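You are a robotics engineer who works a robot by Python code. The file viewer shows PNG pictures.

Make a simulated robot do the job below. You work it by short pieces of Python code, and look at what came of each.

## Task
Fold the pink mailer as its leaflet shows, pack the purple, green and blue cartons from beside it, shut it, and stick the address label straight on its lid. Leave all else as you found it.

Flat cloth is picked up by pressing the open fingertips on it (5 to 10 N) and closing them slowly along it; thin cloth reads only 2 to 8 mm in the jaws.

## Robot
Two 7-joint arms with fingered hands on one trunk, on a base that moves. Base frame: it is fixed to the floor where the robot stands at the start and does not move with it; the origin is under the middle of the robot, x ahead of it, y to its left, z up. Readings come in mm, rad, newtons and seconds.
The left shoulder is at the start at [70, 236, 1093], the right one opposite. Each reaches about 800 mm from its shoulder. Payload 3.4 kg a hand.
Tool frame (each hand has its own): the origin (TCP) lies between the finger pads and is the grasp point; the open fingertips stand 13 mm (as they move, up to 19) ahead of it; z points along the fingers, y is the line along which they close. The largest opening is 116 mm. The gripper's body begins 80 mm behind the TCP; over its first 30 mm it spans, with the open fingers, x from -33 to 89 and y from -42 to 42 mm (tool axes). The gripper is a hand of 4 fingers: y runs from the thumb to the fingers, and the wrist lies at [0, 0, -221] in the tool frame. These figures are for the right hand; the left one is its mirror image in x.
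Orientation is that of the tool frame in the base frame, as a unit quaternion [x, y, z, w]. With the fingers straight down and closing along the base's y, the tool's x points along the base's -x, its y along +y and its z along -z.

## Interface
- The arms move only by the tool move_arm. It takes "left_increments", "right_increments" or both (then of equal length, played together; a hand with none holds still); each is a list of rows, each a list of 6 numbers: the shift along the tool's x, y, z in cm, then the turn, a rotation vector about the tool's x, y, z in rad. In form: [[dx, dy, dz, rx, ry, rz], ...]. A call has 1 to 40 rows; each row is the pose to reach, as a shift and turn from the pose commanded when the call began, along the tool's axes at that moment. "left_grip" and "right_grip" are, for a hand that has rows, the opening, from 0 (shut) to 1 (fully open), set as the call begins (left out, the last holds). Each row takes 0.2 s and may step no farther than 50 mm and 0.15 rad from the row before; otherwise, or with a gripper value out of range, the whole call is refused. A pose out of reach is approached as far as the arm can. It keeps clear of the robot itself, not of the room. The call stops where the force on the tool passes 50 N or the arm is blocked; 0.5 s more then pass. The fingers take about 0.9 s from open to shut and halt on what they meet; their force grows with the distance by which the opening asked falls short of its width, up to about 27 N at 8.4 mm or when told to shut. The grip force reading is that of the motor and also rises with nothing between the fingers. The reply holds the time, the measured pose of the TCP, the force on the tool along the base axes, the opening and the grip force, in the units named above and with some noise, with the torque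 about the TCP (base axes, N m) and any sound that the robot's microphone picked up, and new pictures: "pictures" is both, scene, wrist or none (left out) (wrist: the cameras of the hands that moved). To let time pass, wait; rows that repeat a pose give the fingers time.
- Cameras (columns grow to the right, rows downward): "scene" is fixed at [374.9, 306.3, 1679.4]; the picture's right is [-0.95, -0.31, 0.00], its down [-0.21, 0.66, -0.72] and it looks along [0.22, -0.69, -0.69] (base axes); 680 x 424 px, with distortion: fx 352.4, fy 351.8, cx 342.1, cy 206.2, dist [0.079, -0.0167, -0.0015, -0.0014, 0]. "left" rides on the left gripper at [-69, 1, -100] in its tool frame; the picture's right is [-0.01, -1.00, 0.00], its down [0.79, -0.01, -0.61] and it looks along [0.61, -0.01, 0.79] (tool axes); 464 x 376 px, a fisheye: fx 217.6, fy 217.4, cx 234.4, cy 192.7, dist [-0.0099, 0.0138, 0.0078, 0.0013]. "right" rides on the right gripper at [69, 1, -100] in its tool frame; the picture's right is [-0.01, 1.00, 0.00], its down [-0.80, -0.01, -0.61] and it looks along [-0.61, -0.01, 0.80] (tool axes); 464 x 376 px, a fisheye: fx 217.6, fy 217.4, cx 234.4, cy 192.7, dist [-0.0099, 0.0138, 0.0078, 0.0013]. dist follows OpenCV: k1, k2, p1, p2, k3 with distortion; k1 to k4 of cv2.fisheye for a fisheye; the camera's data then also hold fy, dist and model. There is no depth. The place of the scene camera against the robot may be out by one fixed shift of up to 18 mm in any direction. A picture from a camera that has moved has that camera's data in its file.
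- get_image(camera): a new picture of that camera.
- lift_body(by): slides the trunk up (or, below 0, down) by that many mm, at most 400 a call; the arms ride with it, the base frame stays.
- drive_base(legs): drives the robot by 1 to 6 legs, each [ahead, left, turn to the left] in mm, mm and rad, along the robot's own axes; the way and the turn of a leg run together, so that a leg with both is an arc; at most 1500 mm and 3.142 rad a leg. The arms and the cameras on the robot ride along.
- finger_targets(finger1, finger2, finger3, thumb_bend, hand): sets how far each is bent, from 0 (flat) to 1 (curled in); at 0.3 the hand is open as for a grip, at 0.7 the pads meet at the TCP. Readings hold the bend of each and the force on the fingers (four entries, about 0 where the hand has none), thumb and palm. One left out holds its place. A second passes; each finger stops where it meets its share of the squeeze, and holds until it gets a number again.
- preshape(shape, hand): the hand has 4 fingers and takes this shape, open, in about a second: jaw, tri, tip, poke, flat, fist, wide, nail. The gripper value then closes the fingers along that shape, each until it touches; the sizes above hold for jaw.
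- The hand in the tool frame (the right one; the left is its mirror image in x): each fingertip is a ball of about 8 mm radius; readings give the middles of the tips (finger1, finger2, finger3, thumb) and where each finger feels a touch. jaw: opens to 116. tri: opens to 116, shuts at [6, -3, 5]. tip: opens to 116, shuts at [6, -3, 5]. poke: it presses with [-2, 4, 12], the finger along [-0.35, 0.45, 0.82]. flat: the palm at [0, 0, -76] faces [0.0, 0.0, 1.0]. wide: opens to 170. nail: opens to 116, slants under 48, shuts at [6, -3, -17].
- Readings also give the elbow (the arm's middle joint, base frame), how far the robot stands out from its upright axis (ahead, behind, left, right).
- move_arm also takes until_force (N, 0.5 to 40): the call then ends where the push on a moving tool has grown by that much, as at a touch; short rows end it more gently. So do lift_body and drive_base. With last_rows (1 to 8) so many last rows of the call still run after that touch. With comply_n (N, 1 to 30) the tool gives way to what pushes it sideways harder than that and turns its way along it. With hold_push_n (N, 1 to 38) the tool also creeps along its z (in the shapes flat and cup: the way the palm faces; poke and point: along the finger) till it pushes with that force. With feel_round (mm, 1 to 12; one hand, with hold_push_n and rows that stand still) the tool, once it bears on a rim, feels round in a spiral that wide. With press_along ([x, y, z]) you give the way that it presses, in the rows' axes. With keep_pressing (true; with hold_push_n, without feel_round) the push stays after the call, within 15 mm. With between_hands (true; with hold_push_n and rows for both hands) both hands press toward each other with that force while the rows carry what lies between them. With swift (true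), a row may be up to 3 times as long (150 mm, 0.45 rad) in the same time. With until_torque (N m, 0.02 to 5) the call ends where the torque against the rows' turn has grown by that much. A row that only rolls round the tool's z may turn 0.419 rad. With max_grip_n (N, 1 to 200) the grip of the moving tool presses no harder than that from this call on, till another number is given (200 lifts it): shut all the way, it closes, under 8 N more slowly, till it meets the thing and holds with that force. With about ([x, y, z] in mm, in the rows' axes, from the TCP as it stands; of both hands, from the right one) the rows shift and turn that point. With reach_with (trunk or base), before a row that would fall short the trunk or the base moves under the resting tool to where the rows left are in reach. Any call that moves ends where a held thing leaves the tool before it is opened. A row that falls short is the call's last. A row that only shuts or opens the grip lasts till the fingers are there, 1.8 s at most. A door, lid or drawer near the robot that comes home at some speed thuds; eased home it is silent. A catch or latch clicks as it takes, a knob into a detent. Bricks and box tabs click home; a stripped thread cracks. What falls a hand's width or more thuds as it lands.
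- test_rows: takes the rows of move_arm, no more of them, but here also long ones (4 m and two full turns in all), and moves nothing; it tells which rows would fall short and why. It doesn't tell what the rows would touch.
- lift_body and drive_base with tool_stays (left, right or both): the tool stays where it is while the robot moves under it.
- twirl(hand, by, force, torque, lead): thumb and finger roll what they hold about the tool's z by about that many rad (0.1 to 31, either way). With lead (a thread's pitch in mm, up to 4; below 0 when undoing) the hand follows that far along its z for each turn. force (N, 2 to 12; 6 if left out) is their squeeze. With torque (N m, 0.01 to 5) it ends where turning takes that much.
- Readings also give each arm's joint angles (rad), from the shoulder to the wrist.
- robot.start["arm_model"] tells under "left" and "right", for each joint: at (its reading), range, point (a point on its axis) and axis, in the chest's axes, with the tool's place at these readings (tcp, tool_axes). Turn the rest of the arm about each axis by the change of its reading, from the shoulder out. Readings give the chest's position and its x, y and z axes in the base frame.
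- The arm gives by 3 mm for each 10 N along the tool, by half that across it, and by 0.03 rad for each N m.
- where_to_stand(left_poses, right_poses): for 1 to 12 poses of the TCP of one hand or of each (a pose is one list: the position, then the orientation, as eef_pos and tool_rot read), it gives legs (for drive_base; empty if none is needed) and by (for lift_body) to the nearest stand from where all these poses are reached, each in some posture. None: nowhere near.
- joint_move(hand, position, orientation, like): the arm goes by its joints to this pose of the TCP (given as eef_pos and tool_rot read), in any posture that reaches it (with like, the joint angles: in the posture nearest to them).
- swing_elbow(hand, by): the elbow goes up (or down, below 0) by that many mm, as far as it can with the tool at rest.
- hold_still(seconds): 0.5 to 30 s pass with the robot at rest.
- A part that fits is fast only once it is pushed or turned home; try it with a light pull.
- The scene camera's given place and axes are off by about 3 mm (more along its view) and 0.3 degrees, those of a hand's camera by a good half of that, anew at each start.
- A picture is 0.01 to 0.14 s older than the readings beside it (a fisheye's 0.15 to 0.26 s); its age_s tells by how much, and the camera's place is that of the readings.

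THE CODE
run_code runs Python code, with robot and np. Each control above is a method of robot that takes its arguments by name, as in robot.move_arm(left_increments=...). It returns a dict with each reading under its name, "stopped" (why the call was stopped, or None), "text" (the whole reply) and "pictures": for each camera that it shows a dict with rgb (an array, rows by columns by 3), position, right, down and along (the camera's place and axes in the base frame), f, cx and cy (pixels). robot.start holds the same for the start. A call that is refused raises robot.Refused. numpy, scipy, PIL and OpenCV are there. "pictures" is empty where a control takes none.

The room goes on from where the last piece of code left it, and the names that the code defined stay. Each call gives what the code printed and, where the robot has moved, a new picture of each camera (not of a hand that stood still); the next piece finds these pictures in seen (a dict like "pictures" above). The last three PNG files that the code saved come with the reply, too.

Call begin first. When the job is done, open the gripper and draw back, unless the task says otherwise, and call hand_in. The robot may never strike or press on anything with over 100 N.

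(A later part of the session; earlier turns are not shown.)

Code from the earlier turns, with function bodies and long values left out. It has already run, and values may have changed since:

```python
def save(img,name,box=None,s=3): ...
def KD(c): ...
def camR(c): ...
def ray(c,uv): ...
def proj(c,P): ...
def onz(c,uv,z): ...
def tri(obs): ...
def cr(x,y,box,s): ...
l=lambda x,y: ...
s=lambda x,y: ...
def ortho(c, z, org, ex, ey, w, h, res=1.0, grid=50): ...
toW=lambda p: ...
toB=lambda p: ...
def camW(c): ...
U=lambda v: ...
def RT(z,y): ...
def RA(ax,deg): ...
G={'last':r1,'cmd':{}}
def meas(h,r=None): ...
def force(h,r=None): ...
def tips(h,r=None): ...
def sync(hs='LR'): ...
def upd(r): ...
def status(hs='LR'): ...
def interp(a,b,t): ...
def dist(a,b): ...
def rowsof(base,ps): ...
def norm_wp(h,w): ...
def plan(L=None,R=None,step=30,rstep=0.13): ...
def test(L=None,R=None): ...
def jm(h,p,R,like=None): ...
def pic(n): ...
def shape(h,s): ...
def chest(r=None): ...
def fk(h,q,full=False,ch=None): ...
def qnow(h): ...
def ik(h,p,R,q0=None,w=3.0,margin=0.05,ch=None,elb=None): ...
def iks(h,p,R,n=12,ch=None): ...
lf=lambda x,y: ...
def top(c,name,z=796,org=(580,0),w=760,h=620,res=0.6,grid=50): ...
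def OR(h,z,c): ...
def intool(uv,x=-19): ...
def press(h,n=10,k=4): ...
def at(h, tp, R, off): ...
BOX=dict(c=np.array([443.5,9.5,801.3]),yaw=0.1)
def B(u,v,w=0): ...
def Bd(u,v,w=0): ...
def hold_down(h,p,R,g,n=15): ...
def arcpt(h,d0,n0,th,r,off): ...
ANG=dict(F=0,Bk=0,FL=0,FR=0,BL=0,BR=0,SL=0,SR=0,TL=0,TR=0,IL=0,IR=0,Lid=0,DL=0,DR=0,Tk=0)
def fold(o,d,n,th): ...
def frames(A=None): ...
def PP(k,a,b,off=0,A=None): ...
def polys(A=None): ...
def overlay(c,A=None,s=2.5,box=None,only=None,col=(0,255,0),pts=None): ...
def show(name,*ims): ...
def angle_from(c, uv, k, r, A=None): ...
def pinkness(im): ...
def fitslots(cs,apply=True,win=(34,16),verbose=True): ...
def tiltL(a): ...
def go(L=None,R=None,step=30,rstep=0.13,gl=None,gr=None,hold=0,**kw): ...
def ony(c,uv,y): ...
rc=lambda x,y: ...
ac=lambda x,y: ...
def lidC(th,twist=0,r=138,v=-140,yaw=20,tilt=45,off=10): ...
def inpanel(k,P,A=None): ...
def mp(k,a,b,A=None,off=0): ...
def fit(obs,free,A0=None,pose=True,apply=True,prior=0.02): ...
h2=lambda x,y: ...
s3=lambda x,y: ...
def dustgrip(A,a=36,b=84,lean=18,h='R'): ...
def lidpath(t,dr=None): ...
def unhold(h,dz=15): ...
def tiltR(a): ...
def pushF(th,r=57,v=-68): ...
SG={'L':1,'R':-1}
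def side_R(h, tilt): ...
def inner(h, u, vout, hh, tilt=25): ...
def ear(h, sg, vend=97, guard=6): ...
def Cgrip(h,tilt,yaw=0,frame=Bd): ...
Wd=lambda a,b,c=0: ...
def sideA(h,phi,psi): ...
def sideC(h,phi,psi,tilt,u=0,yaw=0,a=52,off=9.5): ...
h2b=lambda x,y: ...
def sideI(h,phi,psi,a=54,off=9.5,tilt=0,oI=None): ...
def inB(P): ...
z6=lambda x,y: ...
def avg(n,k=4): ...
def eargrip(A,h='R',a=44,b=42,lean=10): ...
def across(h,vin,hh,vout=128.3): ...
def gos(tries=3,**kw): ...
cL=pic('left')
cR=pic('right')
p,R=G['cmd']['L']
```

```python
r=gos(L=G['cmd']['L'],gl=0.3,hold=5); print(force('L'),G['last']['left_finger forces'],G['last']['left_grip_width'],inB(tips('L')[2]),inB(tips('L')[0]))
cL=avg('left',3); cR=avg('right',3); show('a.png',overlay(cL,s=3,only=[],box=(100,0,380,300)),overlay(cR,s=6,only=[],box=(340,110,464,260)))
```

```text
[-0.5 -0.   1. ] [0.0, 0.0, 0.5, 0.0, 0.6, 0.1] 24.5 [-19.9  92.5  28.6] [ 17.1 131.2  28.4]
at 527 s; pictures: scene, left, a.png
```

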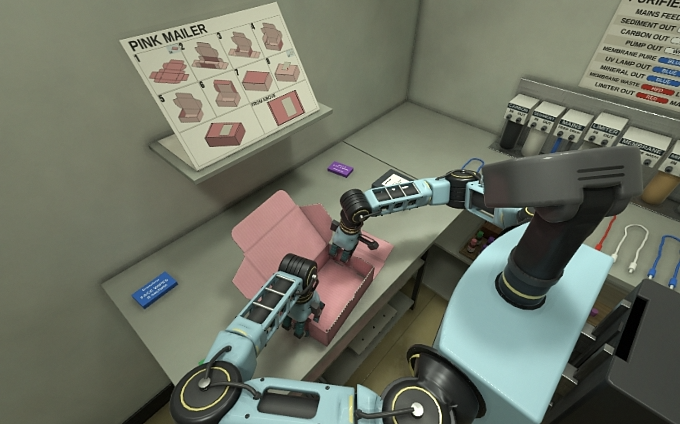

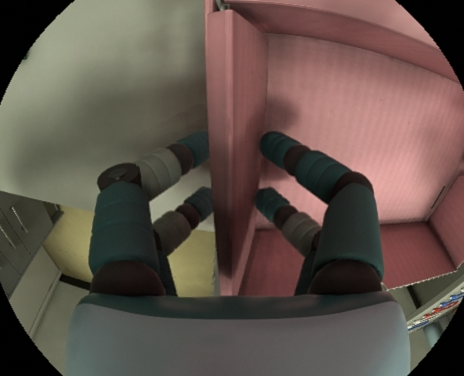

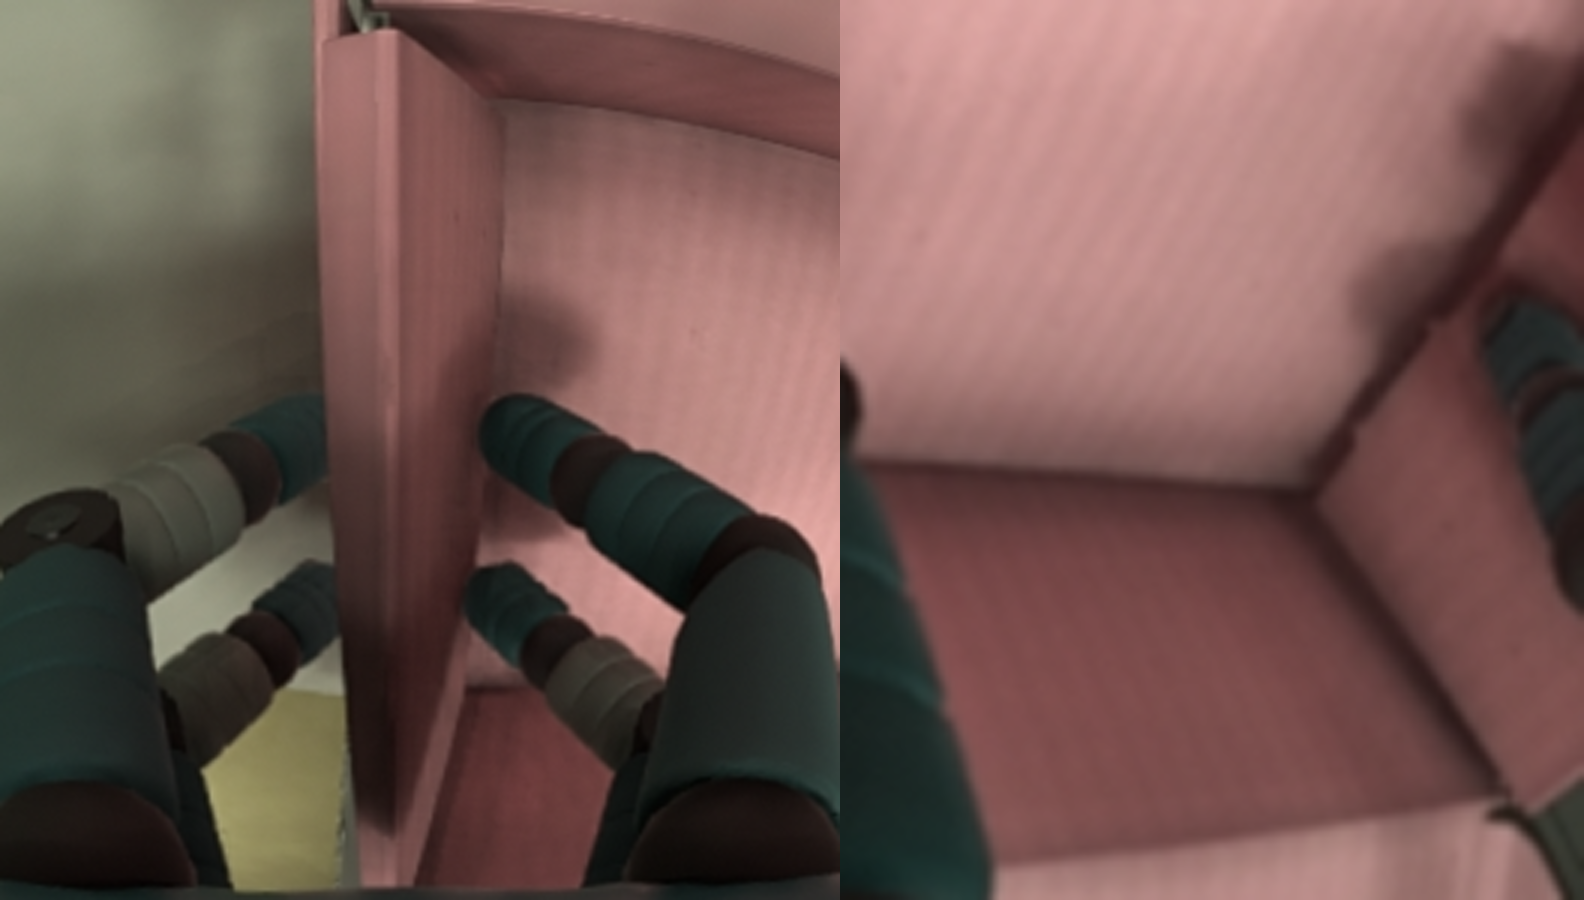

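```python
def txt(): print([l for l in G['last']['text'].split('\n') if not l.startswith(('left_','right_','trunk','robot x','stands','chest'))])
sync('L'); p,R=G['cmd']['L']
r=gos(L=(B(0,113.5,38),Cgrip('L',0)),step=3,gl=0.22,hold=1)
r=gos(L=G['cmd']['L'],gl=0.0,hold=5,max_grip_n=200); print(force('L'),G['last']['left_finger forces'],inB(tips('L')[2]),inB(tips('L')[0]))
for hh in (34,30,26,22):
    r=gos(L=(B(0,113.5,hh),Cgrip('L',0)),step=2,hold=1); print(hh,force('L'),force('R'),G['last']['left_finger forces'],inB(tips('L')[2]),inB(tips('L')[0]))
    if 'click' in r['text'] or force('L')[2]>35: txt(); break
cL=avg('left',2); cR=avg('right',2); show('a.png',overlay(cL,s=3,only=[],box=(100,0,380,300)),overlay(cR,s=6,only=[],box=(340,110,464,260)))
```

```text
[-1.8  4.1  0. ] [20.4, 20.1, 19.5, 0.0, 17.0, 0.0] [-20.  104.9  34.5] [ 18.1 122.1  36.1]
34 [-2.   3.9  0.2] [ 1.5 -3.5  0.9] [20.1, 20.7, 19.6, 0.0, 17.2, 0.1] [-20.5 104.6  30.8] [ 17.6 121.9  32.6]
30 [-1.5  3.6  9.5] [ 2.4 -3.4  0.1] [20.4, 21.7, 20.6, 0.0, 18.1, 0.1] [-20.5 104.6  30.3] [ 17.6 121.9  32.2]
26 [-1.1  4.3 19. ] [ 3.4 -3.5  0.6] [22.5, 24.8, 22.6, 0.0, 20.0, 0.0] [-20.  104.6  29.3] [ 18.  121.9  31.2]
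22 [-3.8  3.6 25.9] [ 3.9 -2.2 -0.1] [25.2, 25.6, 24.3, 0.1, 21.9, 0.0] [-19.9 104.6  28.7] [ 18.1 121.8  30.8]
at 532 s; pictures: scene, left, a.png
```

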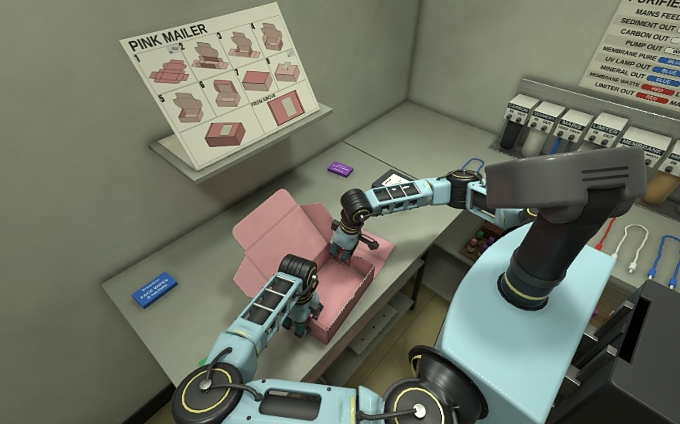

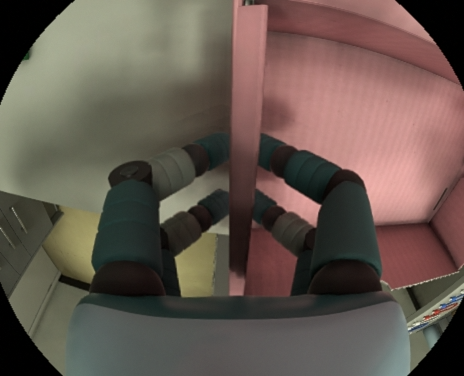

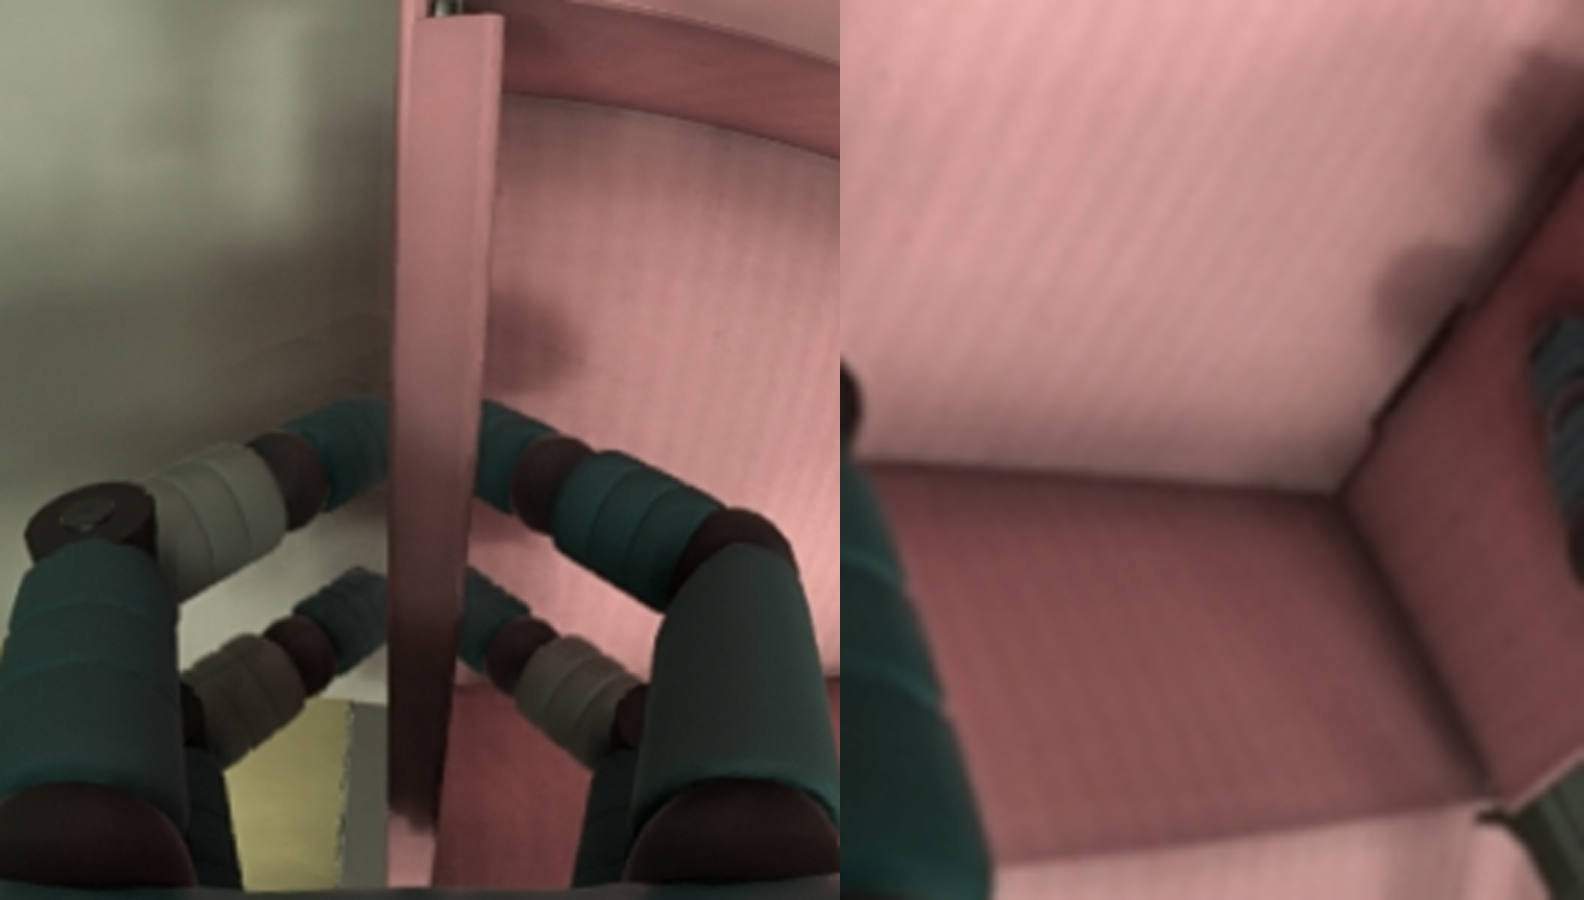

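```python
txt()
r=gos(L=(B(0,113.5,32),Cgrip('L',0)),step=3,hold=1); print(force('L'))
r=gos(L=G['cmd']['L'],gl=0.3,hold=5); print(force('L'),G['last']['left_finger forces'],G['last']['left_grip_width'],inB(tips('L')[2]),inB(tips('L')[0])); txt()
cL=avg('left',2); cR=avg('right',2); show('a.png',overlay(cL,s=3,only=[],box=(100,0,380,300)),overlay(cR,s=6,only=[],box=(340,110,464,260)))
```

```text
['time: 532.3', "left joints allow a turn about the tool's z of: [2.793, -3.142]"]
[-1.9  1.6  3.5]
[ 0.9 -0.6  0.8] [0.0, 0.0, 0.0, 0.1, 0.7, 0.0] 35.5 [-20.1  89.1  27.7] [ 18.7 142.4  27.5]
['time: 536.6', "left joints allow a turn about the tool's z of: [2.793, -3.142]"]
at 537 s; pictures: scene, left, a.png
```

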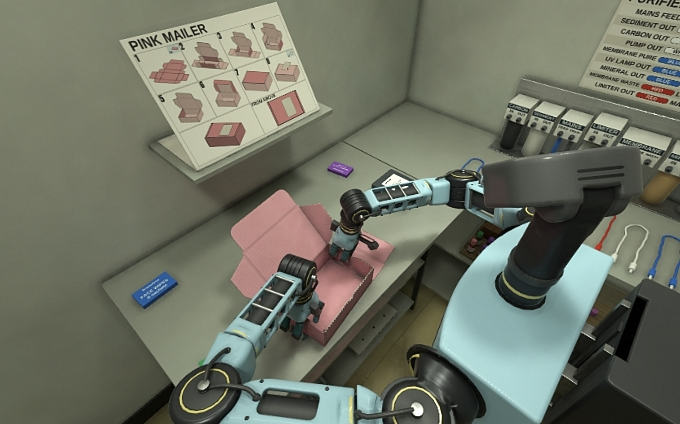

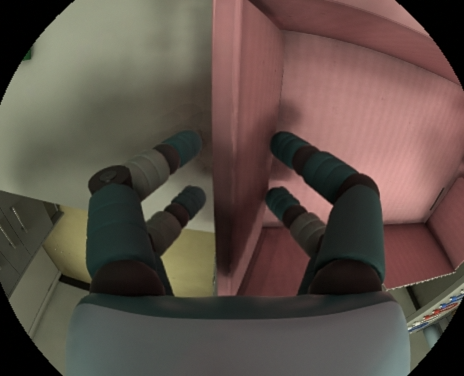

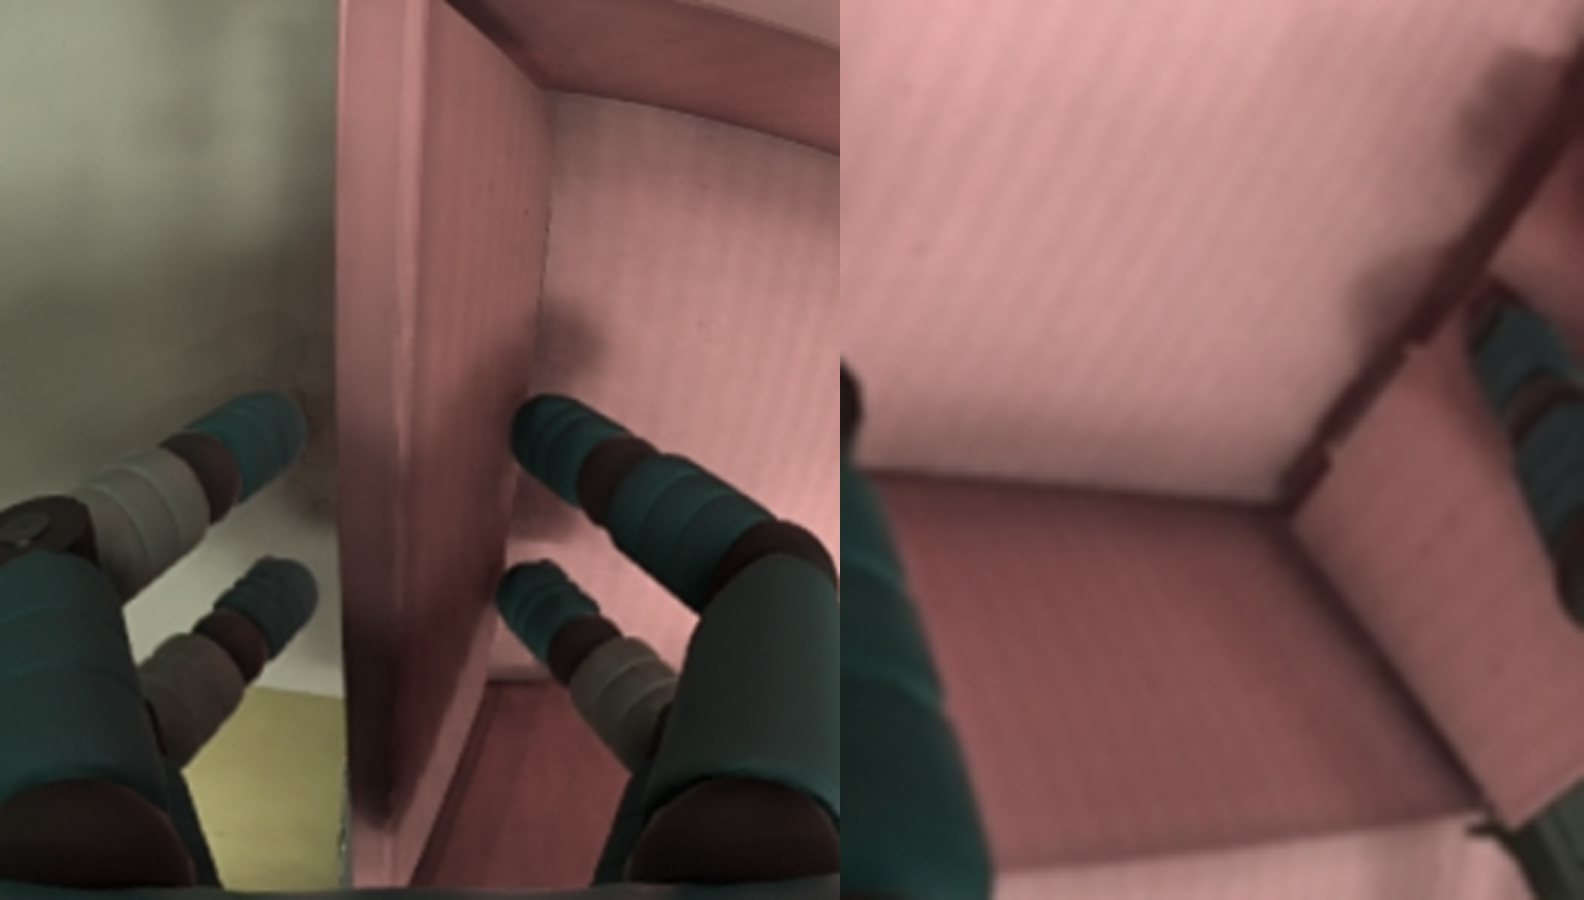

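```python
sync('LR')
r=gos(L=(B(8,113.5,30),Cgrip('L',0)),step=3,gl=0.16,hold=3,max_grip_n=10); print(force('L'),G['last']['left_finger forces'],inB(tips('L')[2]),inB(tips('L')[0]))
p,R=G['cmd']['R']
gos(R=(p,R),gr=0.35,hold=4); gos(R=(p-R[:,2]*80,R),step=15)
Rp=Cgrip('R',52)
print(Rp)
lowfar=np.array([19,-42.6,4.5])
print('lower far finger rel',Rp@lowfar)
wp=[(B(0,-100,150),OR('R',(0,0,-1),Bd(0,-1))),(B(-50,-50,160),Cgrip('R',25)),at('R',B(-50,40,110),Rp,np.array([19,42.6,4.5])),at('R',B(-50,122,100),Rp,np.array([19,42.6,4.5]))]
print(Rp@np.array([19,42.6,4.5])); test(R=wp)
```

```text
STOP stopped in row 7 (left hand): the held thing left the tool; the commanded pose is now the 
[-0.5  0.6 -0.2] [0.0, 0.9, 0.0, 0.1, 1.1, 0.1] [-9.7 94.8 26.6] [ 28.7 130.3  24.9]
[[ 1.   0.1 -0.1]
 [ 0.2 -0.6  0.8]
 [ 0.  -0.8 -0.6]]
lower far finger rel [14.1 32.4 30.8]
[ 22.3 -19.4 -36.3]
every row is in reach
right fingertips at the last pose, as now bent (base frame): [[564.0, -72.0, 911.0], [528.0, -62.0, 911.0], [537.0, -28.0, 956.0], [574.0, -38.0, 955.0]]
at 544 s; pictures: scene, right, left
```

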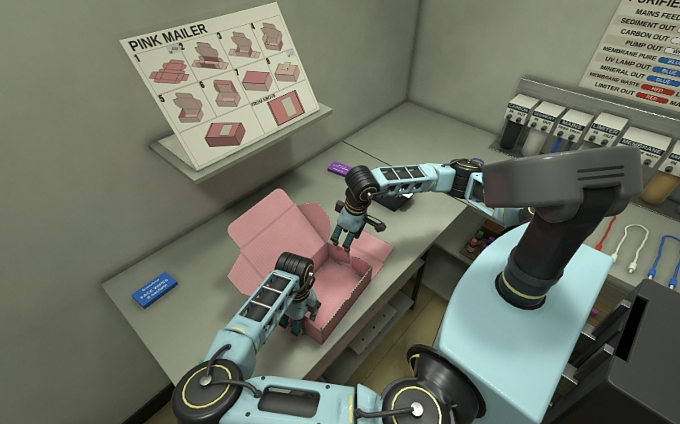

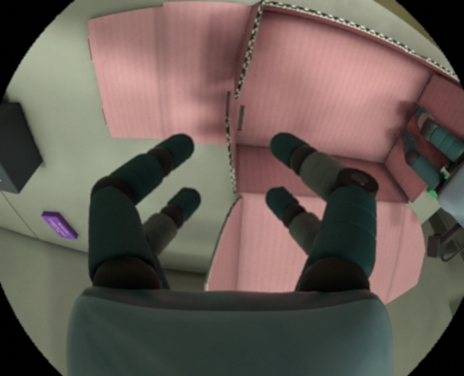

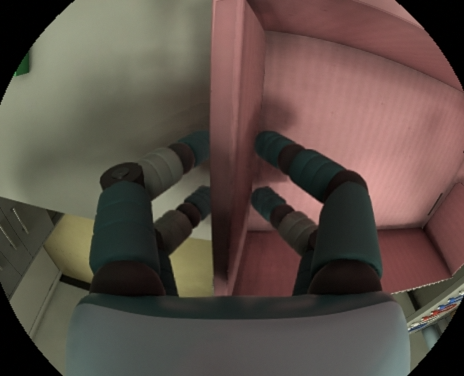

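```python
f1=np.array([19,42.6,4.5])
go(R=wp[:3],gr=0.6,hold=1); r=go(R=wp[3],step=8,hold=2,until_force=3); status()
cR=pic('right'); show('a.png',overlay(cR,sideA('L',90,85),s=3,pts=[B(-50,113,77)]))
```

```text
L p [430.  130.9 831.1] z [0.0, 0.0, -1.0] y [-0.16, 0.99, 0.0] F [ 1.  -0.6 -1. ] w 19.1 ff [0.0, 0.7, 0.0, 0.0, 1.0, 0.0] q [1.5, 0.71, -1.79, 1.88, -1.71, 1.34, -0.22] elb [ 293.2  392.7 1128.6] err [ 0.9 -0.2 -0.2]
R p [351.3 150.1 936. ] z [-0.11, 0.78, -0.62] y [0.09, -0.61, -0.78] F [ 0.3  0.  -0.1] w 69.6 ff [0.0, 0.0, 0.0, 0.1, 0.1, 0.2] q [1.0, 0.37, -1.25, 1.92, -1.74, 0.96, -0.39] elb [ 290.6 -309.9 1017.3] err [ 3.1  0.3 -1.6]
at 554 s; pictures: scene, right, a.png
```

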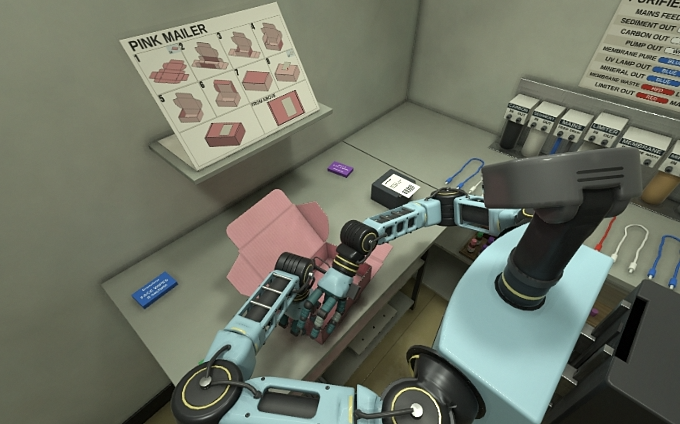

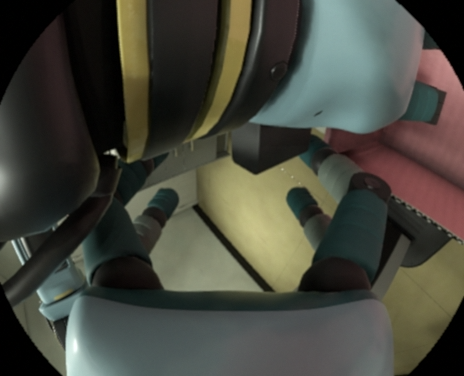

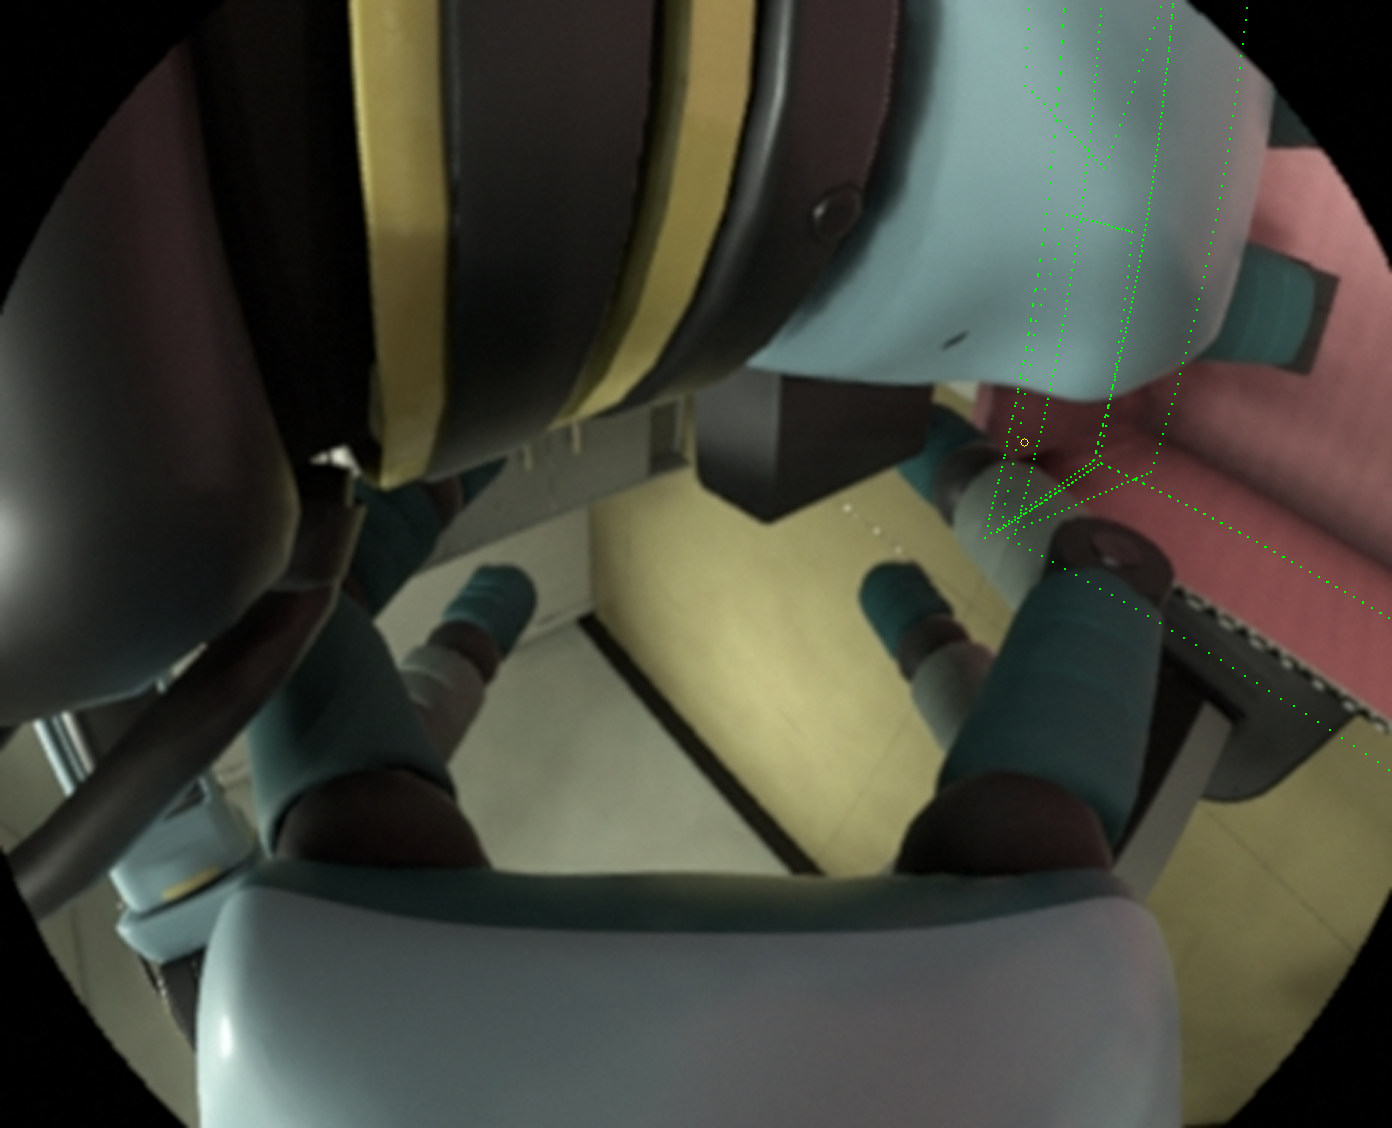

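```python
BOX['c']+=Bd(7,0)
r=go(R=at('R',B(-57,120,80),Rp,f1),step=2,hold=1,until_force=3); print(force('R'),force('L'),G['last']['right_finger forces'],G['last'].get('right_touch'),inB(tips('R')[0]))
p,R=G['cmd']['R']
for dz in (2,4,6,8,10,13):
    r=go(R=(p-np.array([0,0,dz]),R),step=2,hold=2); print(dz,force('R'),force('L'),G['last']['right_finger forces'],G['last']['left_finger forces'],inB(tips('R')[0]))
    if force('R')[2]>16: break
print(G['last'].get('right_touch'))
```

```text
STOP stopped in row 11 (right hand): the force on the tool changed by as much as was asked; the
[0.6 0.6 2.6] [ 0.8 -0.6 -0.4] [2.9, 0.1, 0.0, 0.0, 0.1, 0.0] [[18.4, 48.1, 4.9], None, None, None] [-54.5 120.6  84.7]
2 [-0.5  0.4  6.3] [ 0.6 -0.7 -0.5] [6.3, 0.0, 0.1, 0.0, 0.0, 0.0] [0.0, 0.0, 0.1, 0.1, 0.6, 0.0] [-55.  121.1  84.6]
4 [-3.4  0.7  9.9] [-0.  -0.1  0. ] [10.1, 0.1, 0.0, 0.1, 0.0, 0.0] [0.0, 0.1, 0.0, 0.1, 0.6, 0.0] [-55.2 122.5  85.9]
6 [-3.   2.5 13.6] [ 0.1 -0.3 -0.5] [13.5, 0.0, 0.1, 0.0, 0.1, 0.1] [0.0, 0.1, 0.0, 0.0, 0.3, 0.0] [-55.3 122.5  82.6]
8 [-3.1  0.1 18.2] [0.3 0.1 0.4] [17.6, 0.1, 0.0, 0.0, 0.0, 0.0] [0.0, 0.0, 0.0, 0.0, 0.0, 0.0] [-55.8 121.1  82.7]
[[16.1, 47.8, 6.0], None, None, None]
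at 562 s; pictures: scene, right
```

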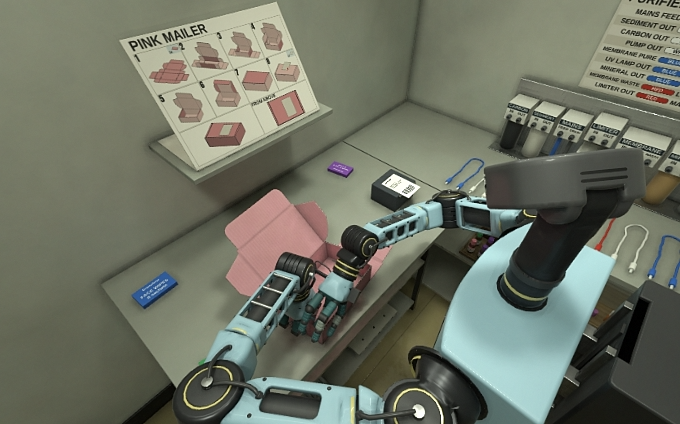

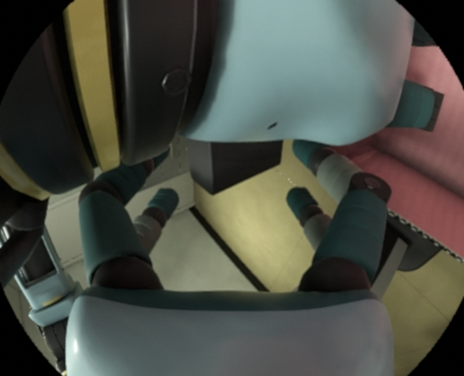

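```python
for g in (0.13,0.10,0.07,0.04):
    r=gos(L=G['cmd']['L'],gl=g,hold=4,max_grip_n=20); print(g,force('L'),force('R'),G['last']['left_finger forces'],inB(tips('L')[2]),inB(tips('L')[0]),inB(tips('R')[0]))
    if 'click' in r['text']: break
txt()
cL=avg('left',2); show('a.png',overlay(cL,s=3,only=[],box=(100,0,380,300)))
```

```text
0.13 [ 0.7 -0.7 -0.2] [-0.5  0.6 19.8] [2.8, 3.7, 3.4, 0.1, 3.8, 0.0] [-16.7  99.   27.2] [ 20.1 124.8  27.9] [-53.6 119.6  82.9]
0.1 [-0.3  2.4 -0.8] [-1.7  0.  20.1] [4.0, 6.3, 3.7, 0.0, 4.3, 0.0] [-14.8 102.4  26.7] [ 23.  122.9  26.7] [-53.5 119.   83.7]
0.07 [-2.   0.5 -1. ] [-0.7 -0.7 19.8] [11.5, 13.8, 11.5, 0.1, 13.1, 0.1] [-16.7 103.2  27.8] [ 22.5 120.7  28.1] [-53.9 119.5  83.3]
0.04 [-1.3  0.6 -1.8] [-0.7  0.5 18.8] [12.3, 14.3, 12.4, 0.0, 13.5, 0.1] [-16.6 103.5  27.8] [ 22.7 121.   28.1] [-53.8 119.6  83.2]
['time: 570.2', "left joints allow a turn about the tool's z of: [2.793, -3.142]"]
at 570 s; pictures: scene, left, a.png
```

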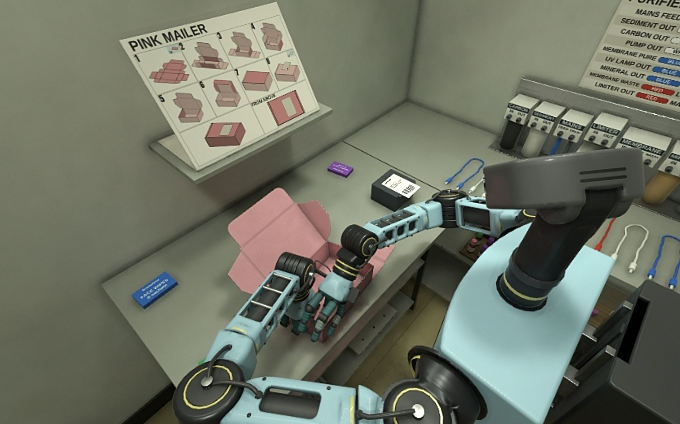

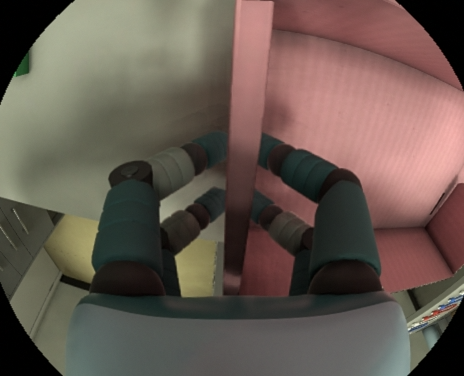

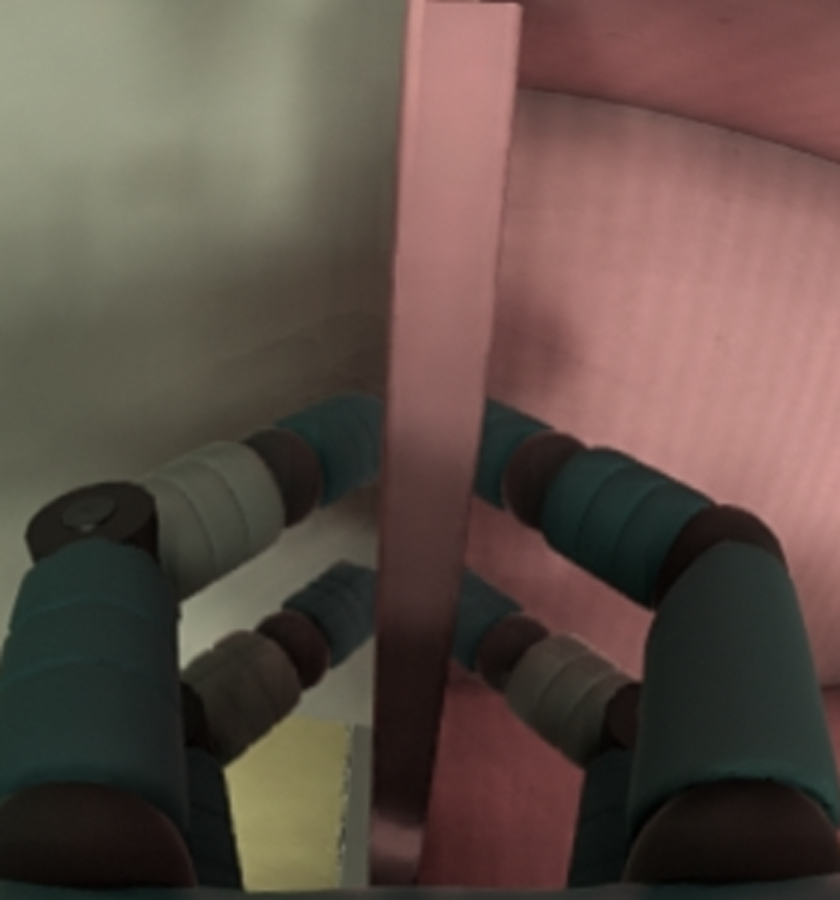

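```python
r=gos(L=G['cmd']['L'],gl=0.22,hold=4); print(force('L'),force('R'),G['last']['left_finger forces'],inB(tips('L')[2]),inB(tips('L')[0]))
c1=avg('left',2)
p,R=G['cmd']['R']
for dz in (4,8,14):
    r=gos(R=(p+np.array([0,0,dz]),R),step=2,hold=2); print(dz,force('R'),G['last']['left_finger forces'])
txt(); cL=avg('left',2); show('a.png',overlay(c1,s=3,only=[],box=(100,0,380,300)),overlay(cL,s=3,only=[],box=(100,0,380,300)))
```

```text
[ 0.4  0.6 -0.3] [-0.2  0.6 18.5] [0.0, 0.1, 0.0, 0.1, 0.1, 0.1] [-16.2  92.9  26.3] [ 21.2 132.6  26.4]
4 [ 1.   1.7 13.2] [0.0, 0.0, 0.0, 0.1, 0.1, 0.0]
8 [1.2 2.1 6.2] [0.0, 0.0, 0.1, 0.0, 0.0, 0.1]
14 [ 1.2  0.3 -0.3] [0.0, 0.0, 0.1, 0.1, 0.2, 0.1]
['time: 577.1', "right joints allow a turn about the tool's z of: [3.665, -0.175]"]
at 577 s; pictures: scene, right, left, a.png
```

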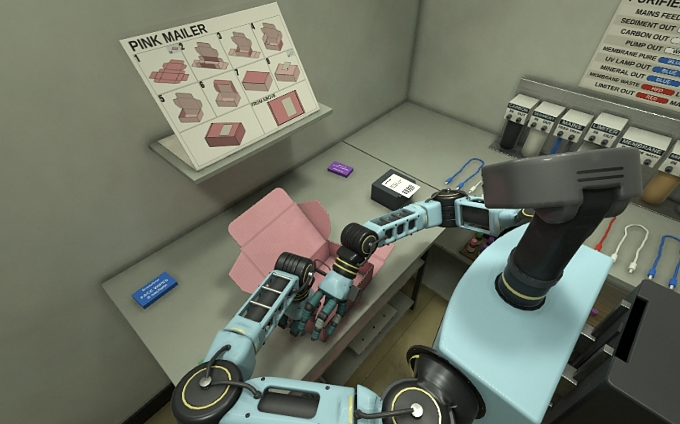

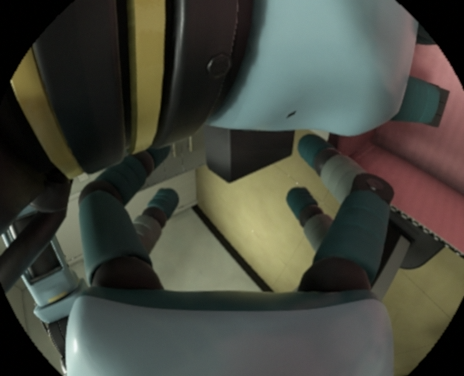

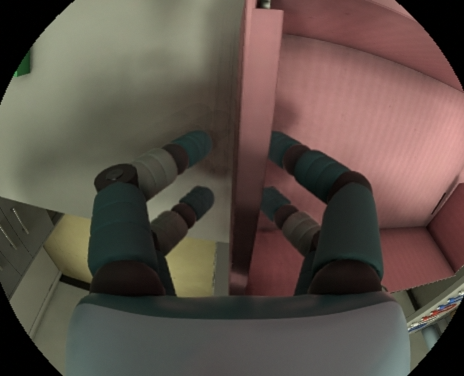

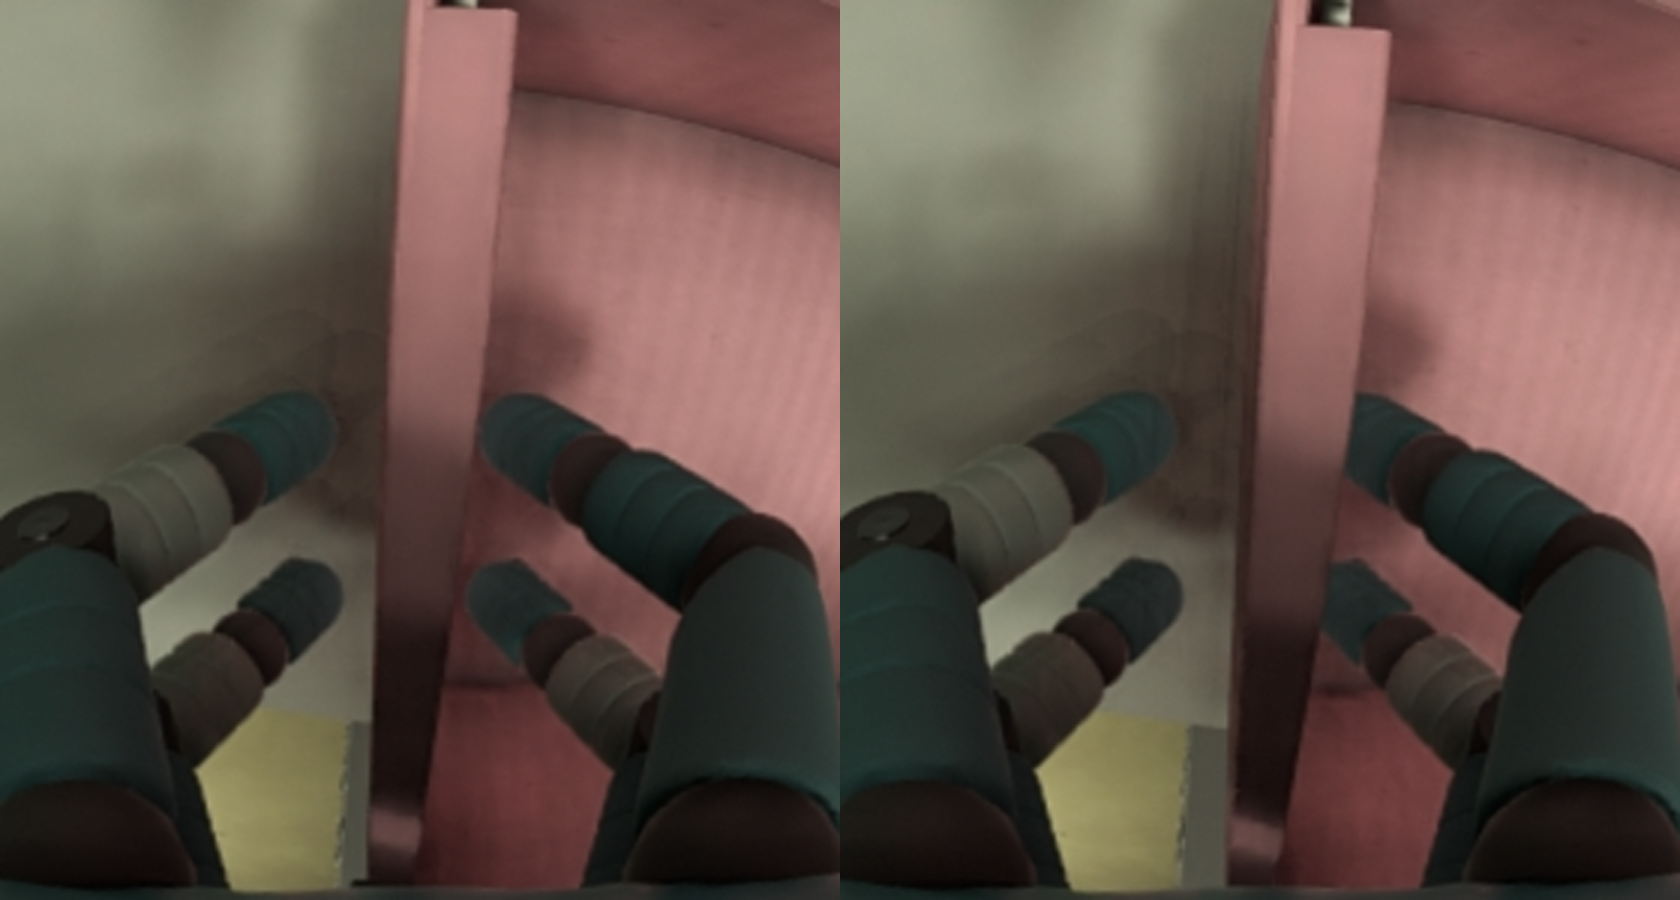

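```python
p,R=G['cmd']['R']
go(R=[(p+Bd(-8,0,15),R),(p+Bd(-8,-110,30),R)],step=12)
gos(L=G['cmd']['L'],gl=0.5,hold=3); sync('L'); p,R=G['cmd']['L']
gos(L=[(p+np.array([0,0,90]),R),(B(-10,230,150),R)],step=15)
go(R=[(B(-20,-30,150),OR('R',Bd(0,0.5,-1),Bd(0.6,-1))),(B(0,0,110),side_R('R',20))],gr=1,hold=3)
cR=avg('right',3); cL=pic('left'); show('a.png',overlay(cR,s=5,only=[],box=(110,90,360,290)))
```

```text
at 590 s; pictures: scene, right, left, a.png
```

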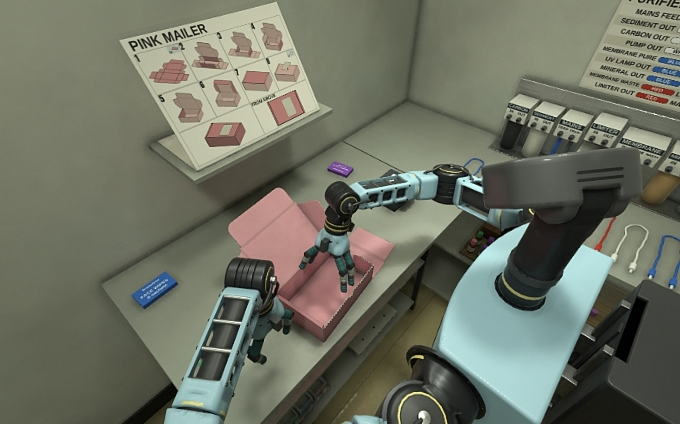

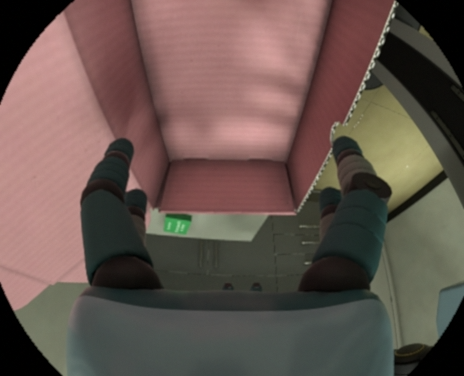

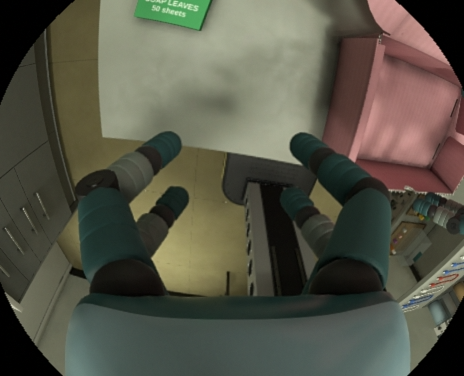

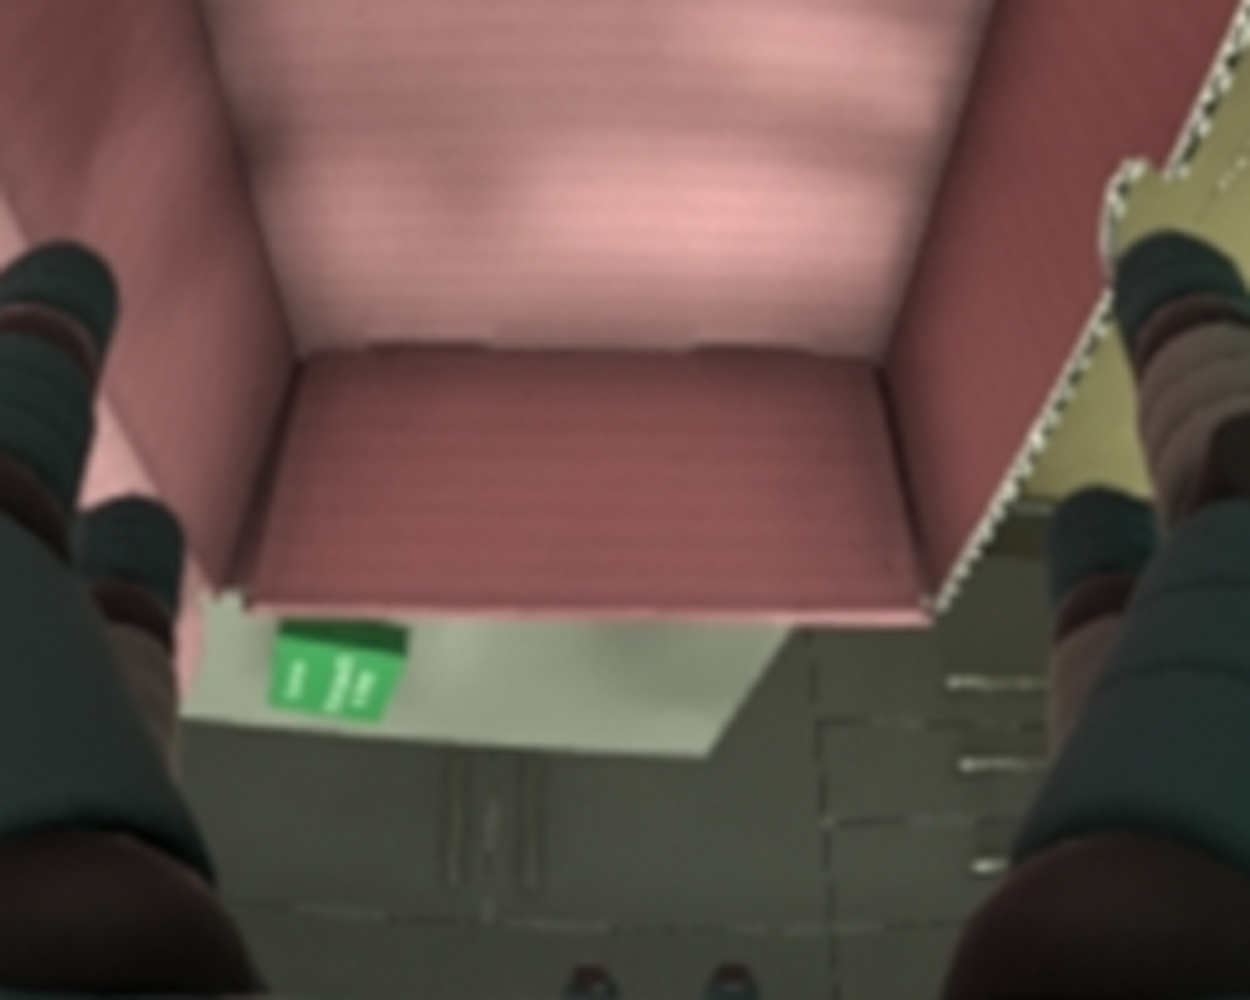

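```python
ANG.update(SL=90,TL=90,IL=91,FL=90,BL=90,Bk=87,F=91,FR=90,BR=86)
z5=lambda x,y:cr(x,y,(110,90),5)
obs=[(cR,z5(303,360),('IL',71.5,71.5,-1.2)),(cR,z5(878,365),('IL',71.5,-71.5,-1.2)),(cR,z5(246,608),('IL',-1,73,-1.2)),(cR,z5(932,618),('IL',-1,-73,-1.2)),(cR,z5(1150,215),('F',66,0)),(cL,(378,38),('SL',72.3,78)),(cL,(351,189),('SL',72.3,-78))]
fit(obs,['F'])
cS=pic('scene'); show('a.png',overlay(cL,s=2),overlay(cS,s=3,box=(190,170,430,400)))
```

```text
{'F': 84.0} [456.4  12.  801.3] 9.14 res [ 2.8  5.4  2.1  5.1  5.5  1.8 11.1]
at 590 s; pictures: a.png
```

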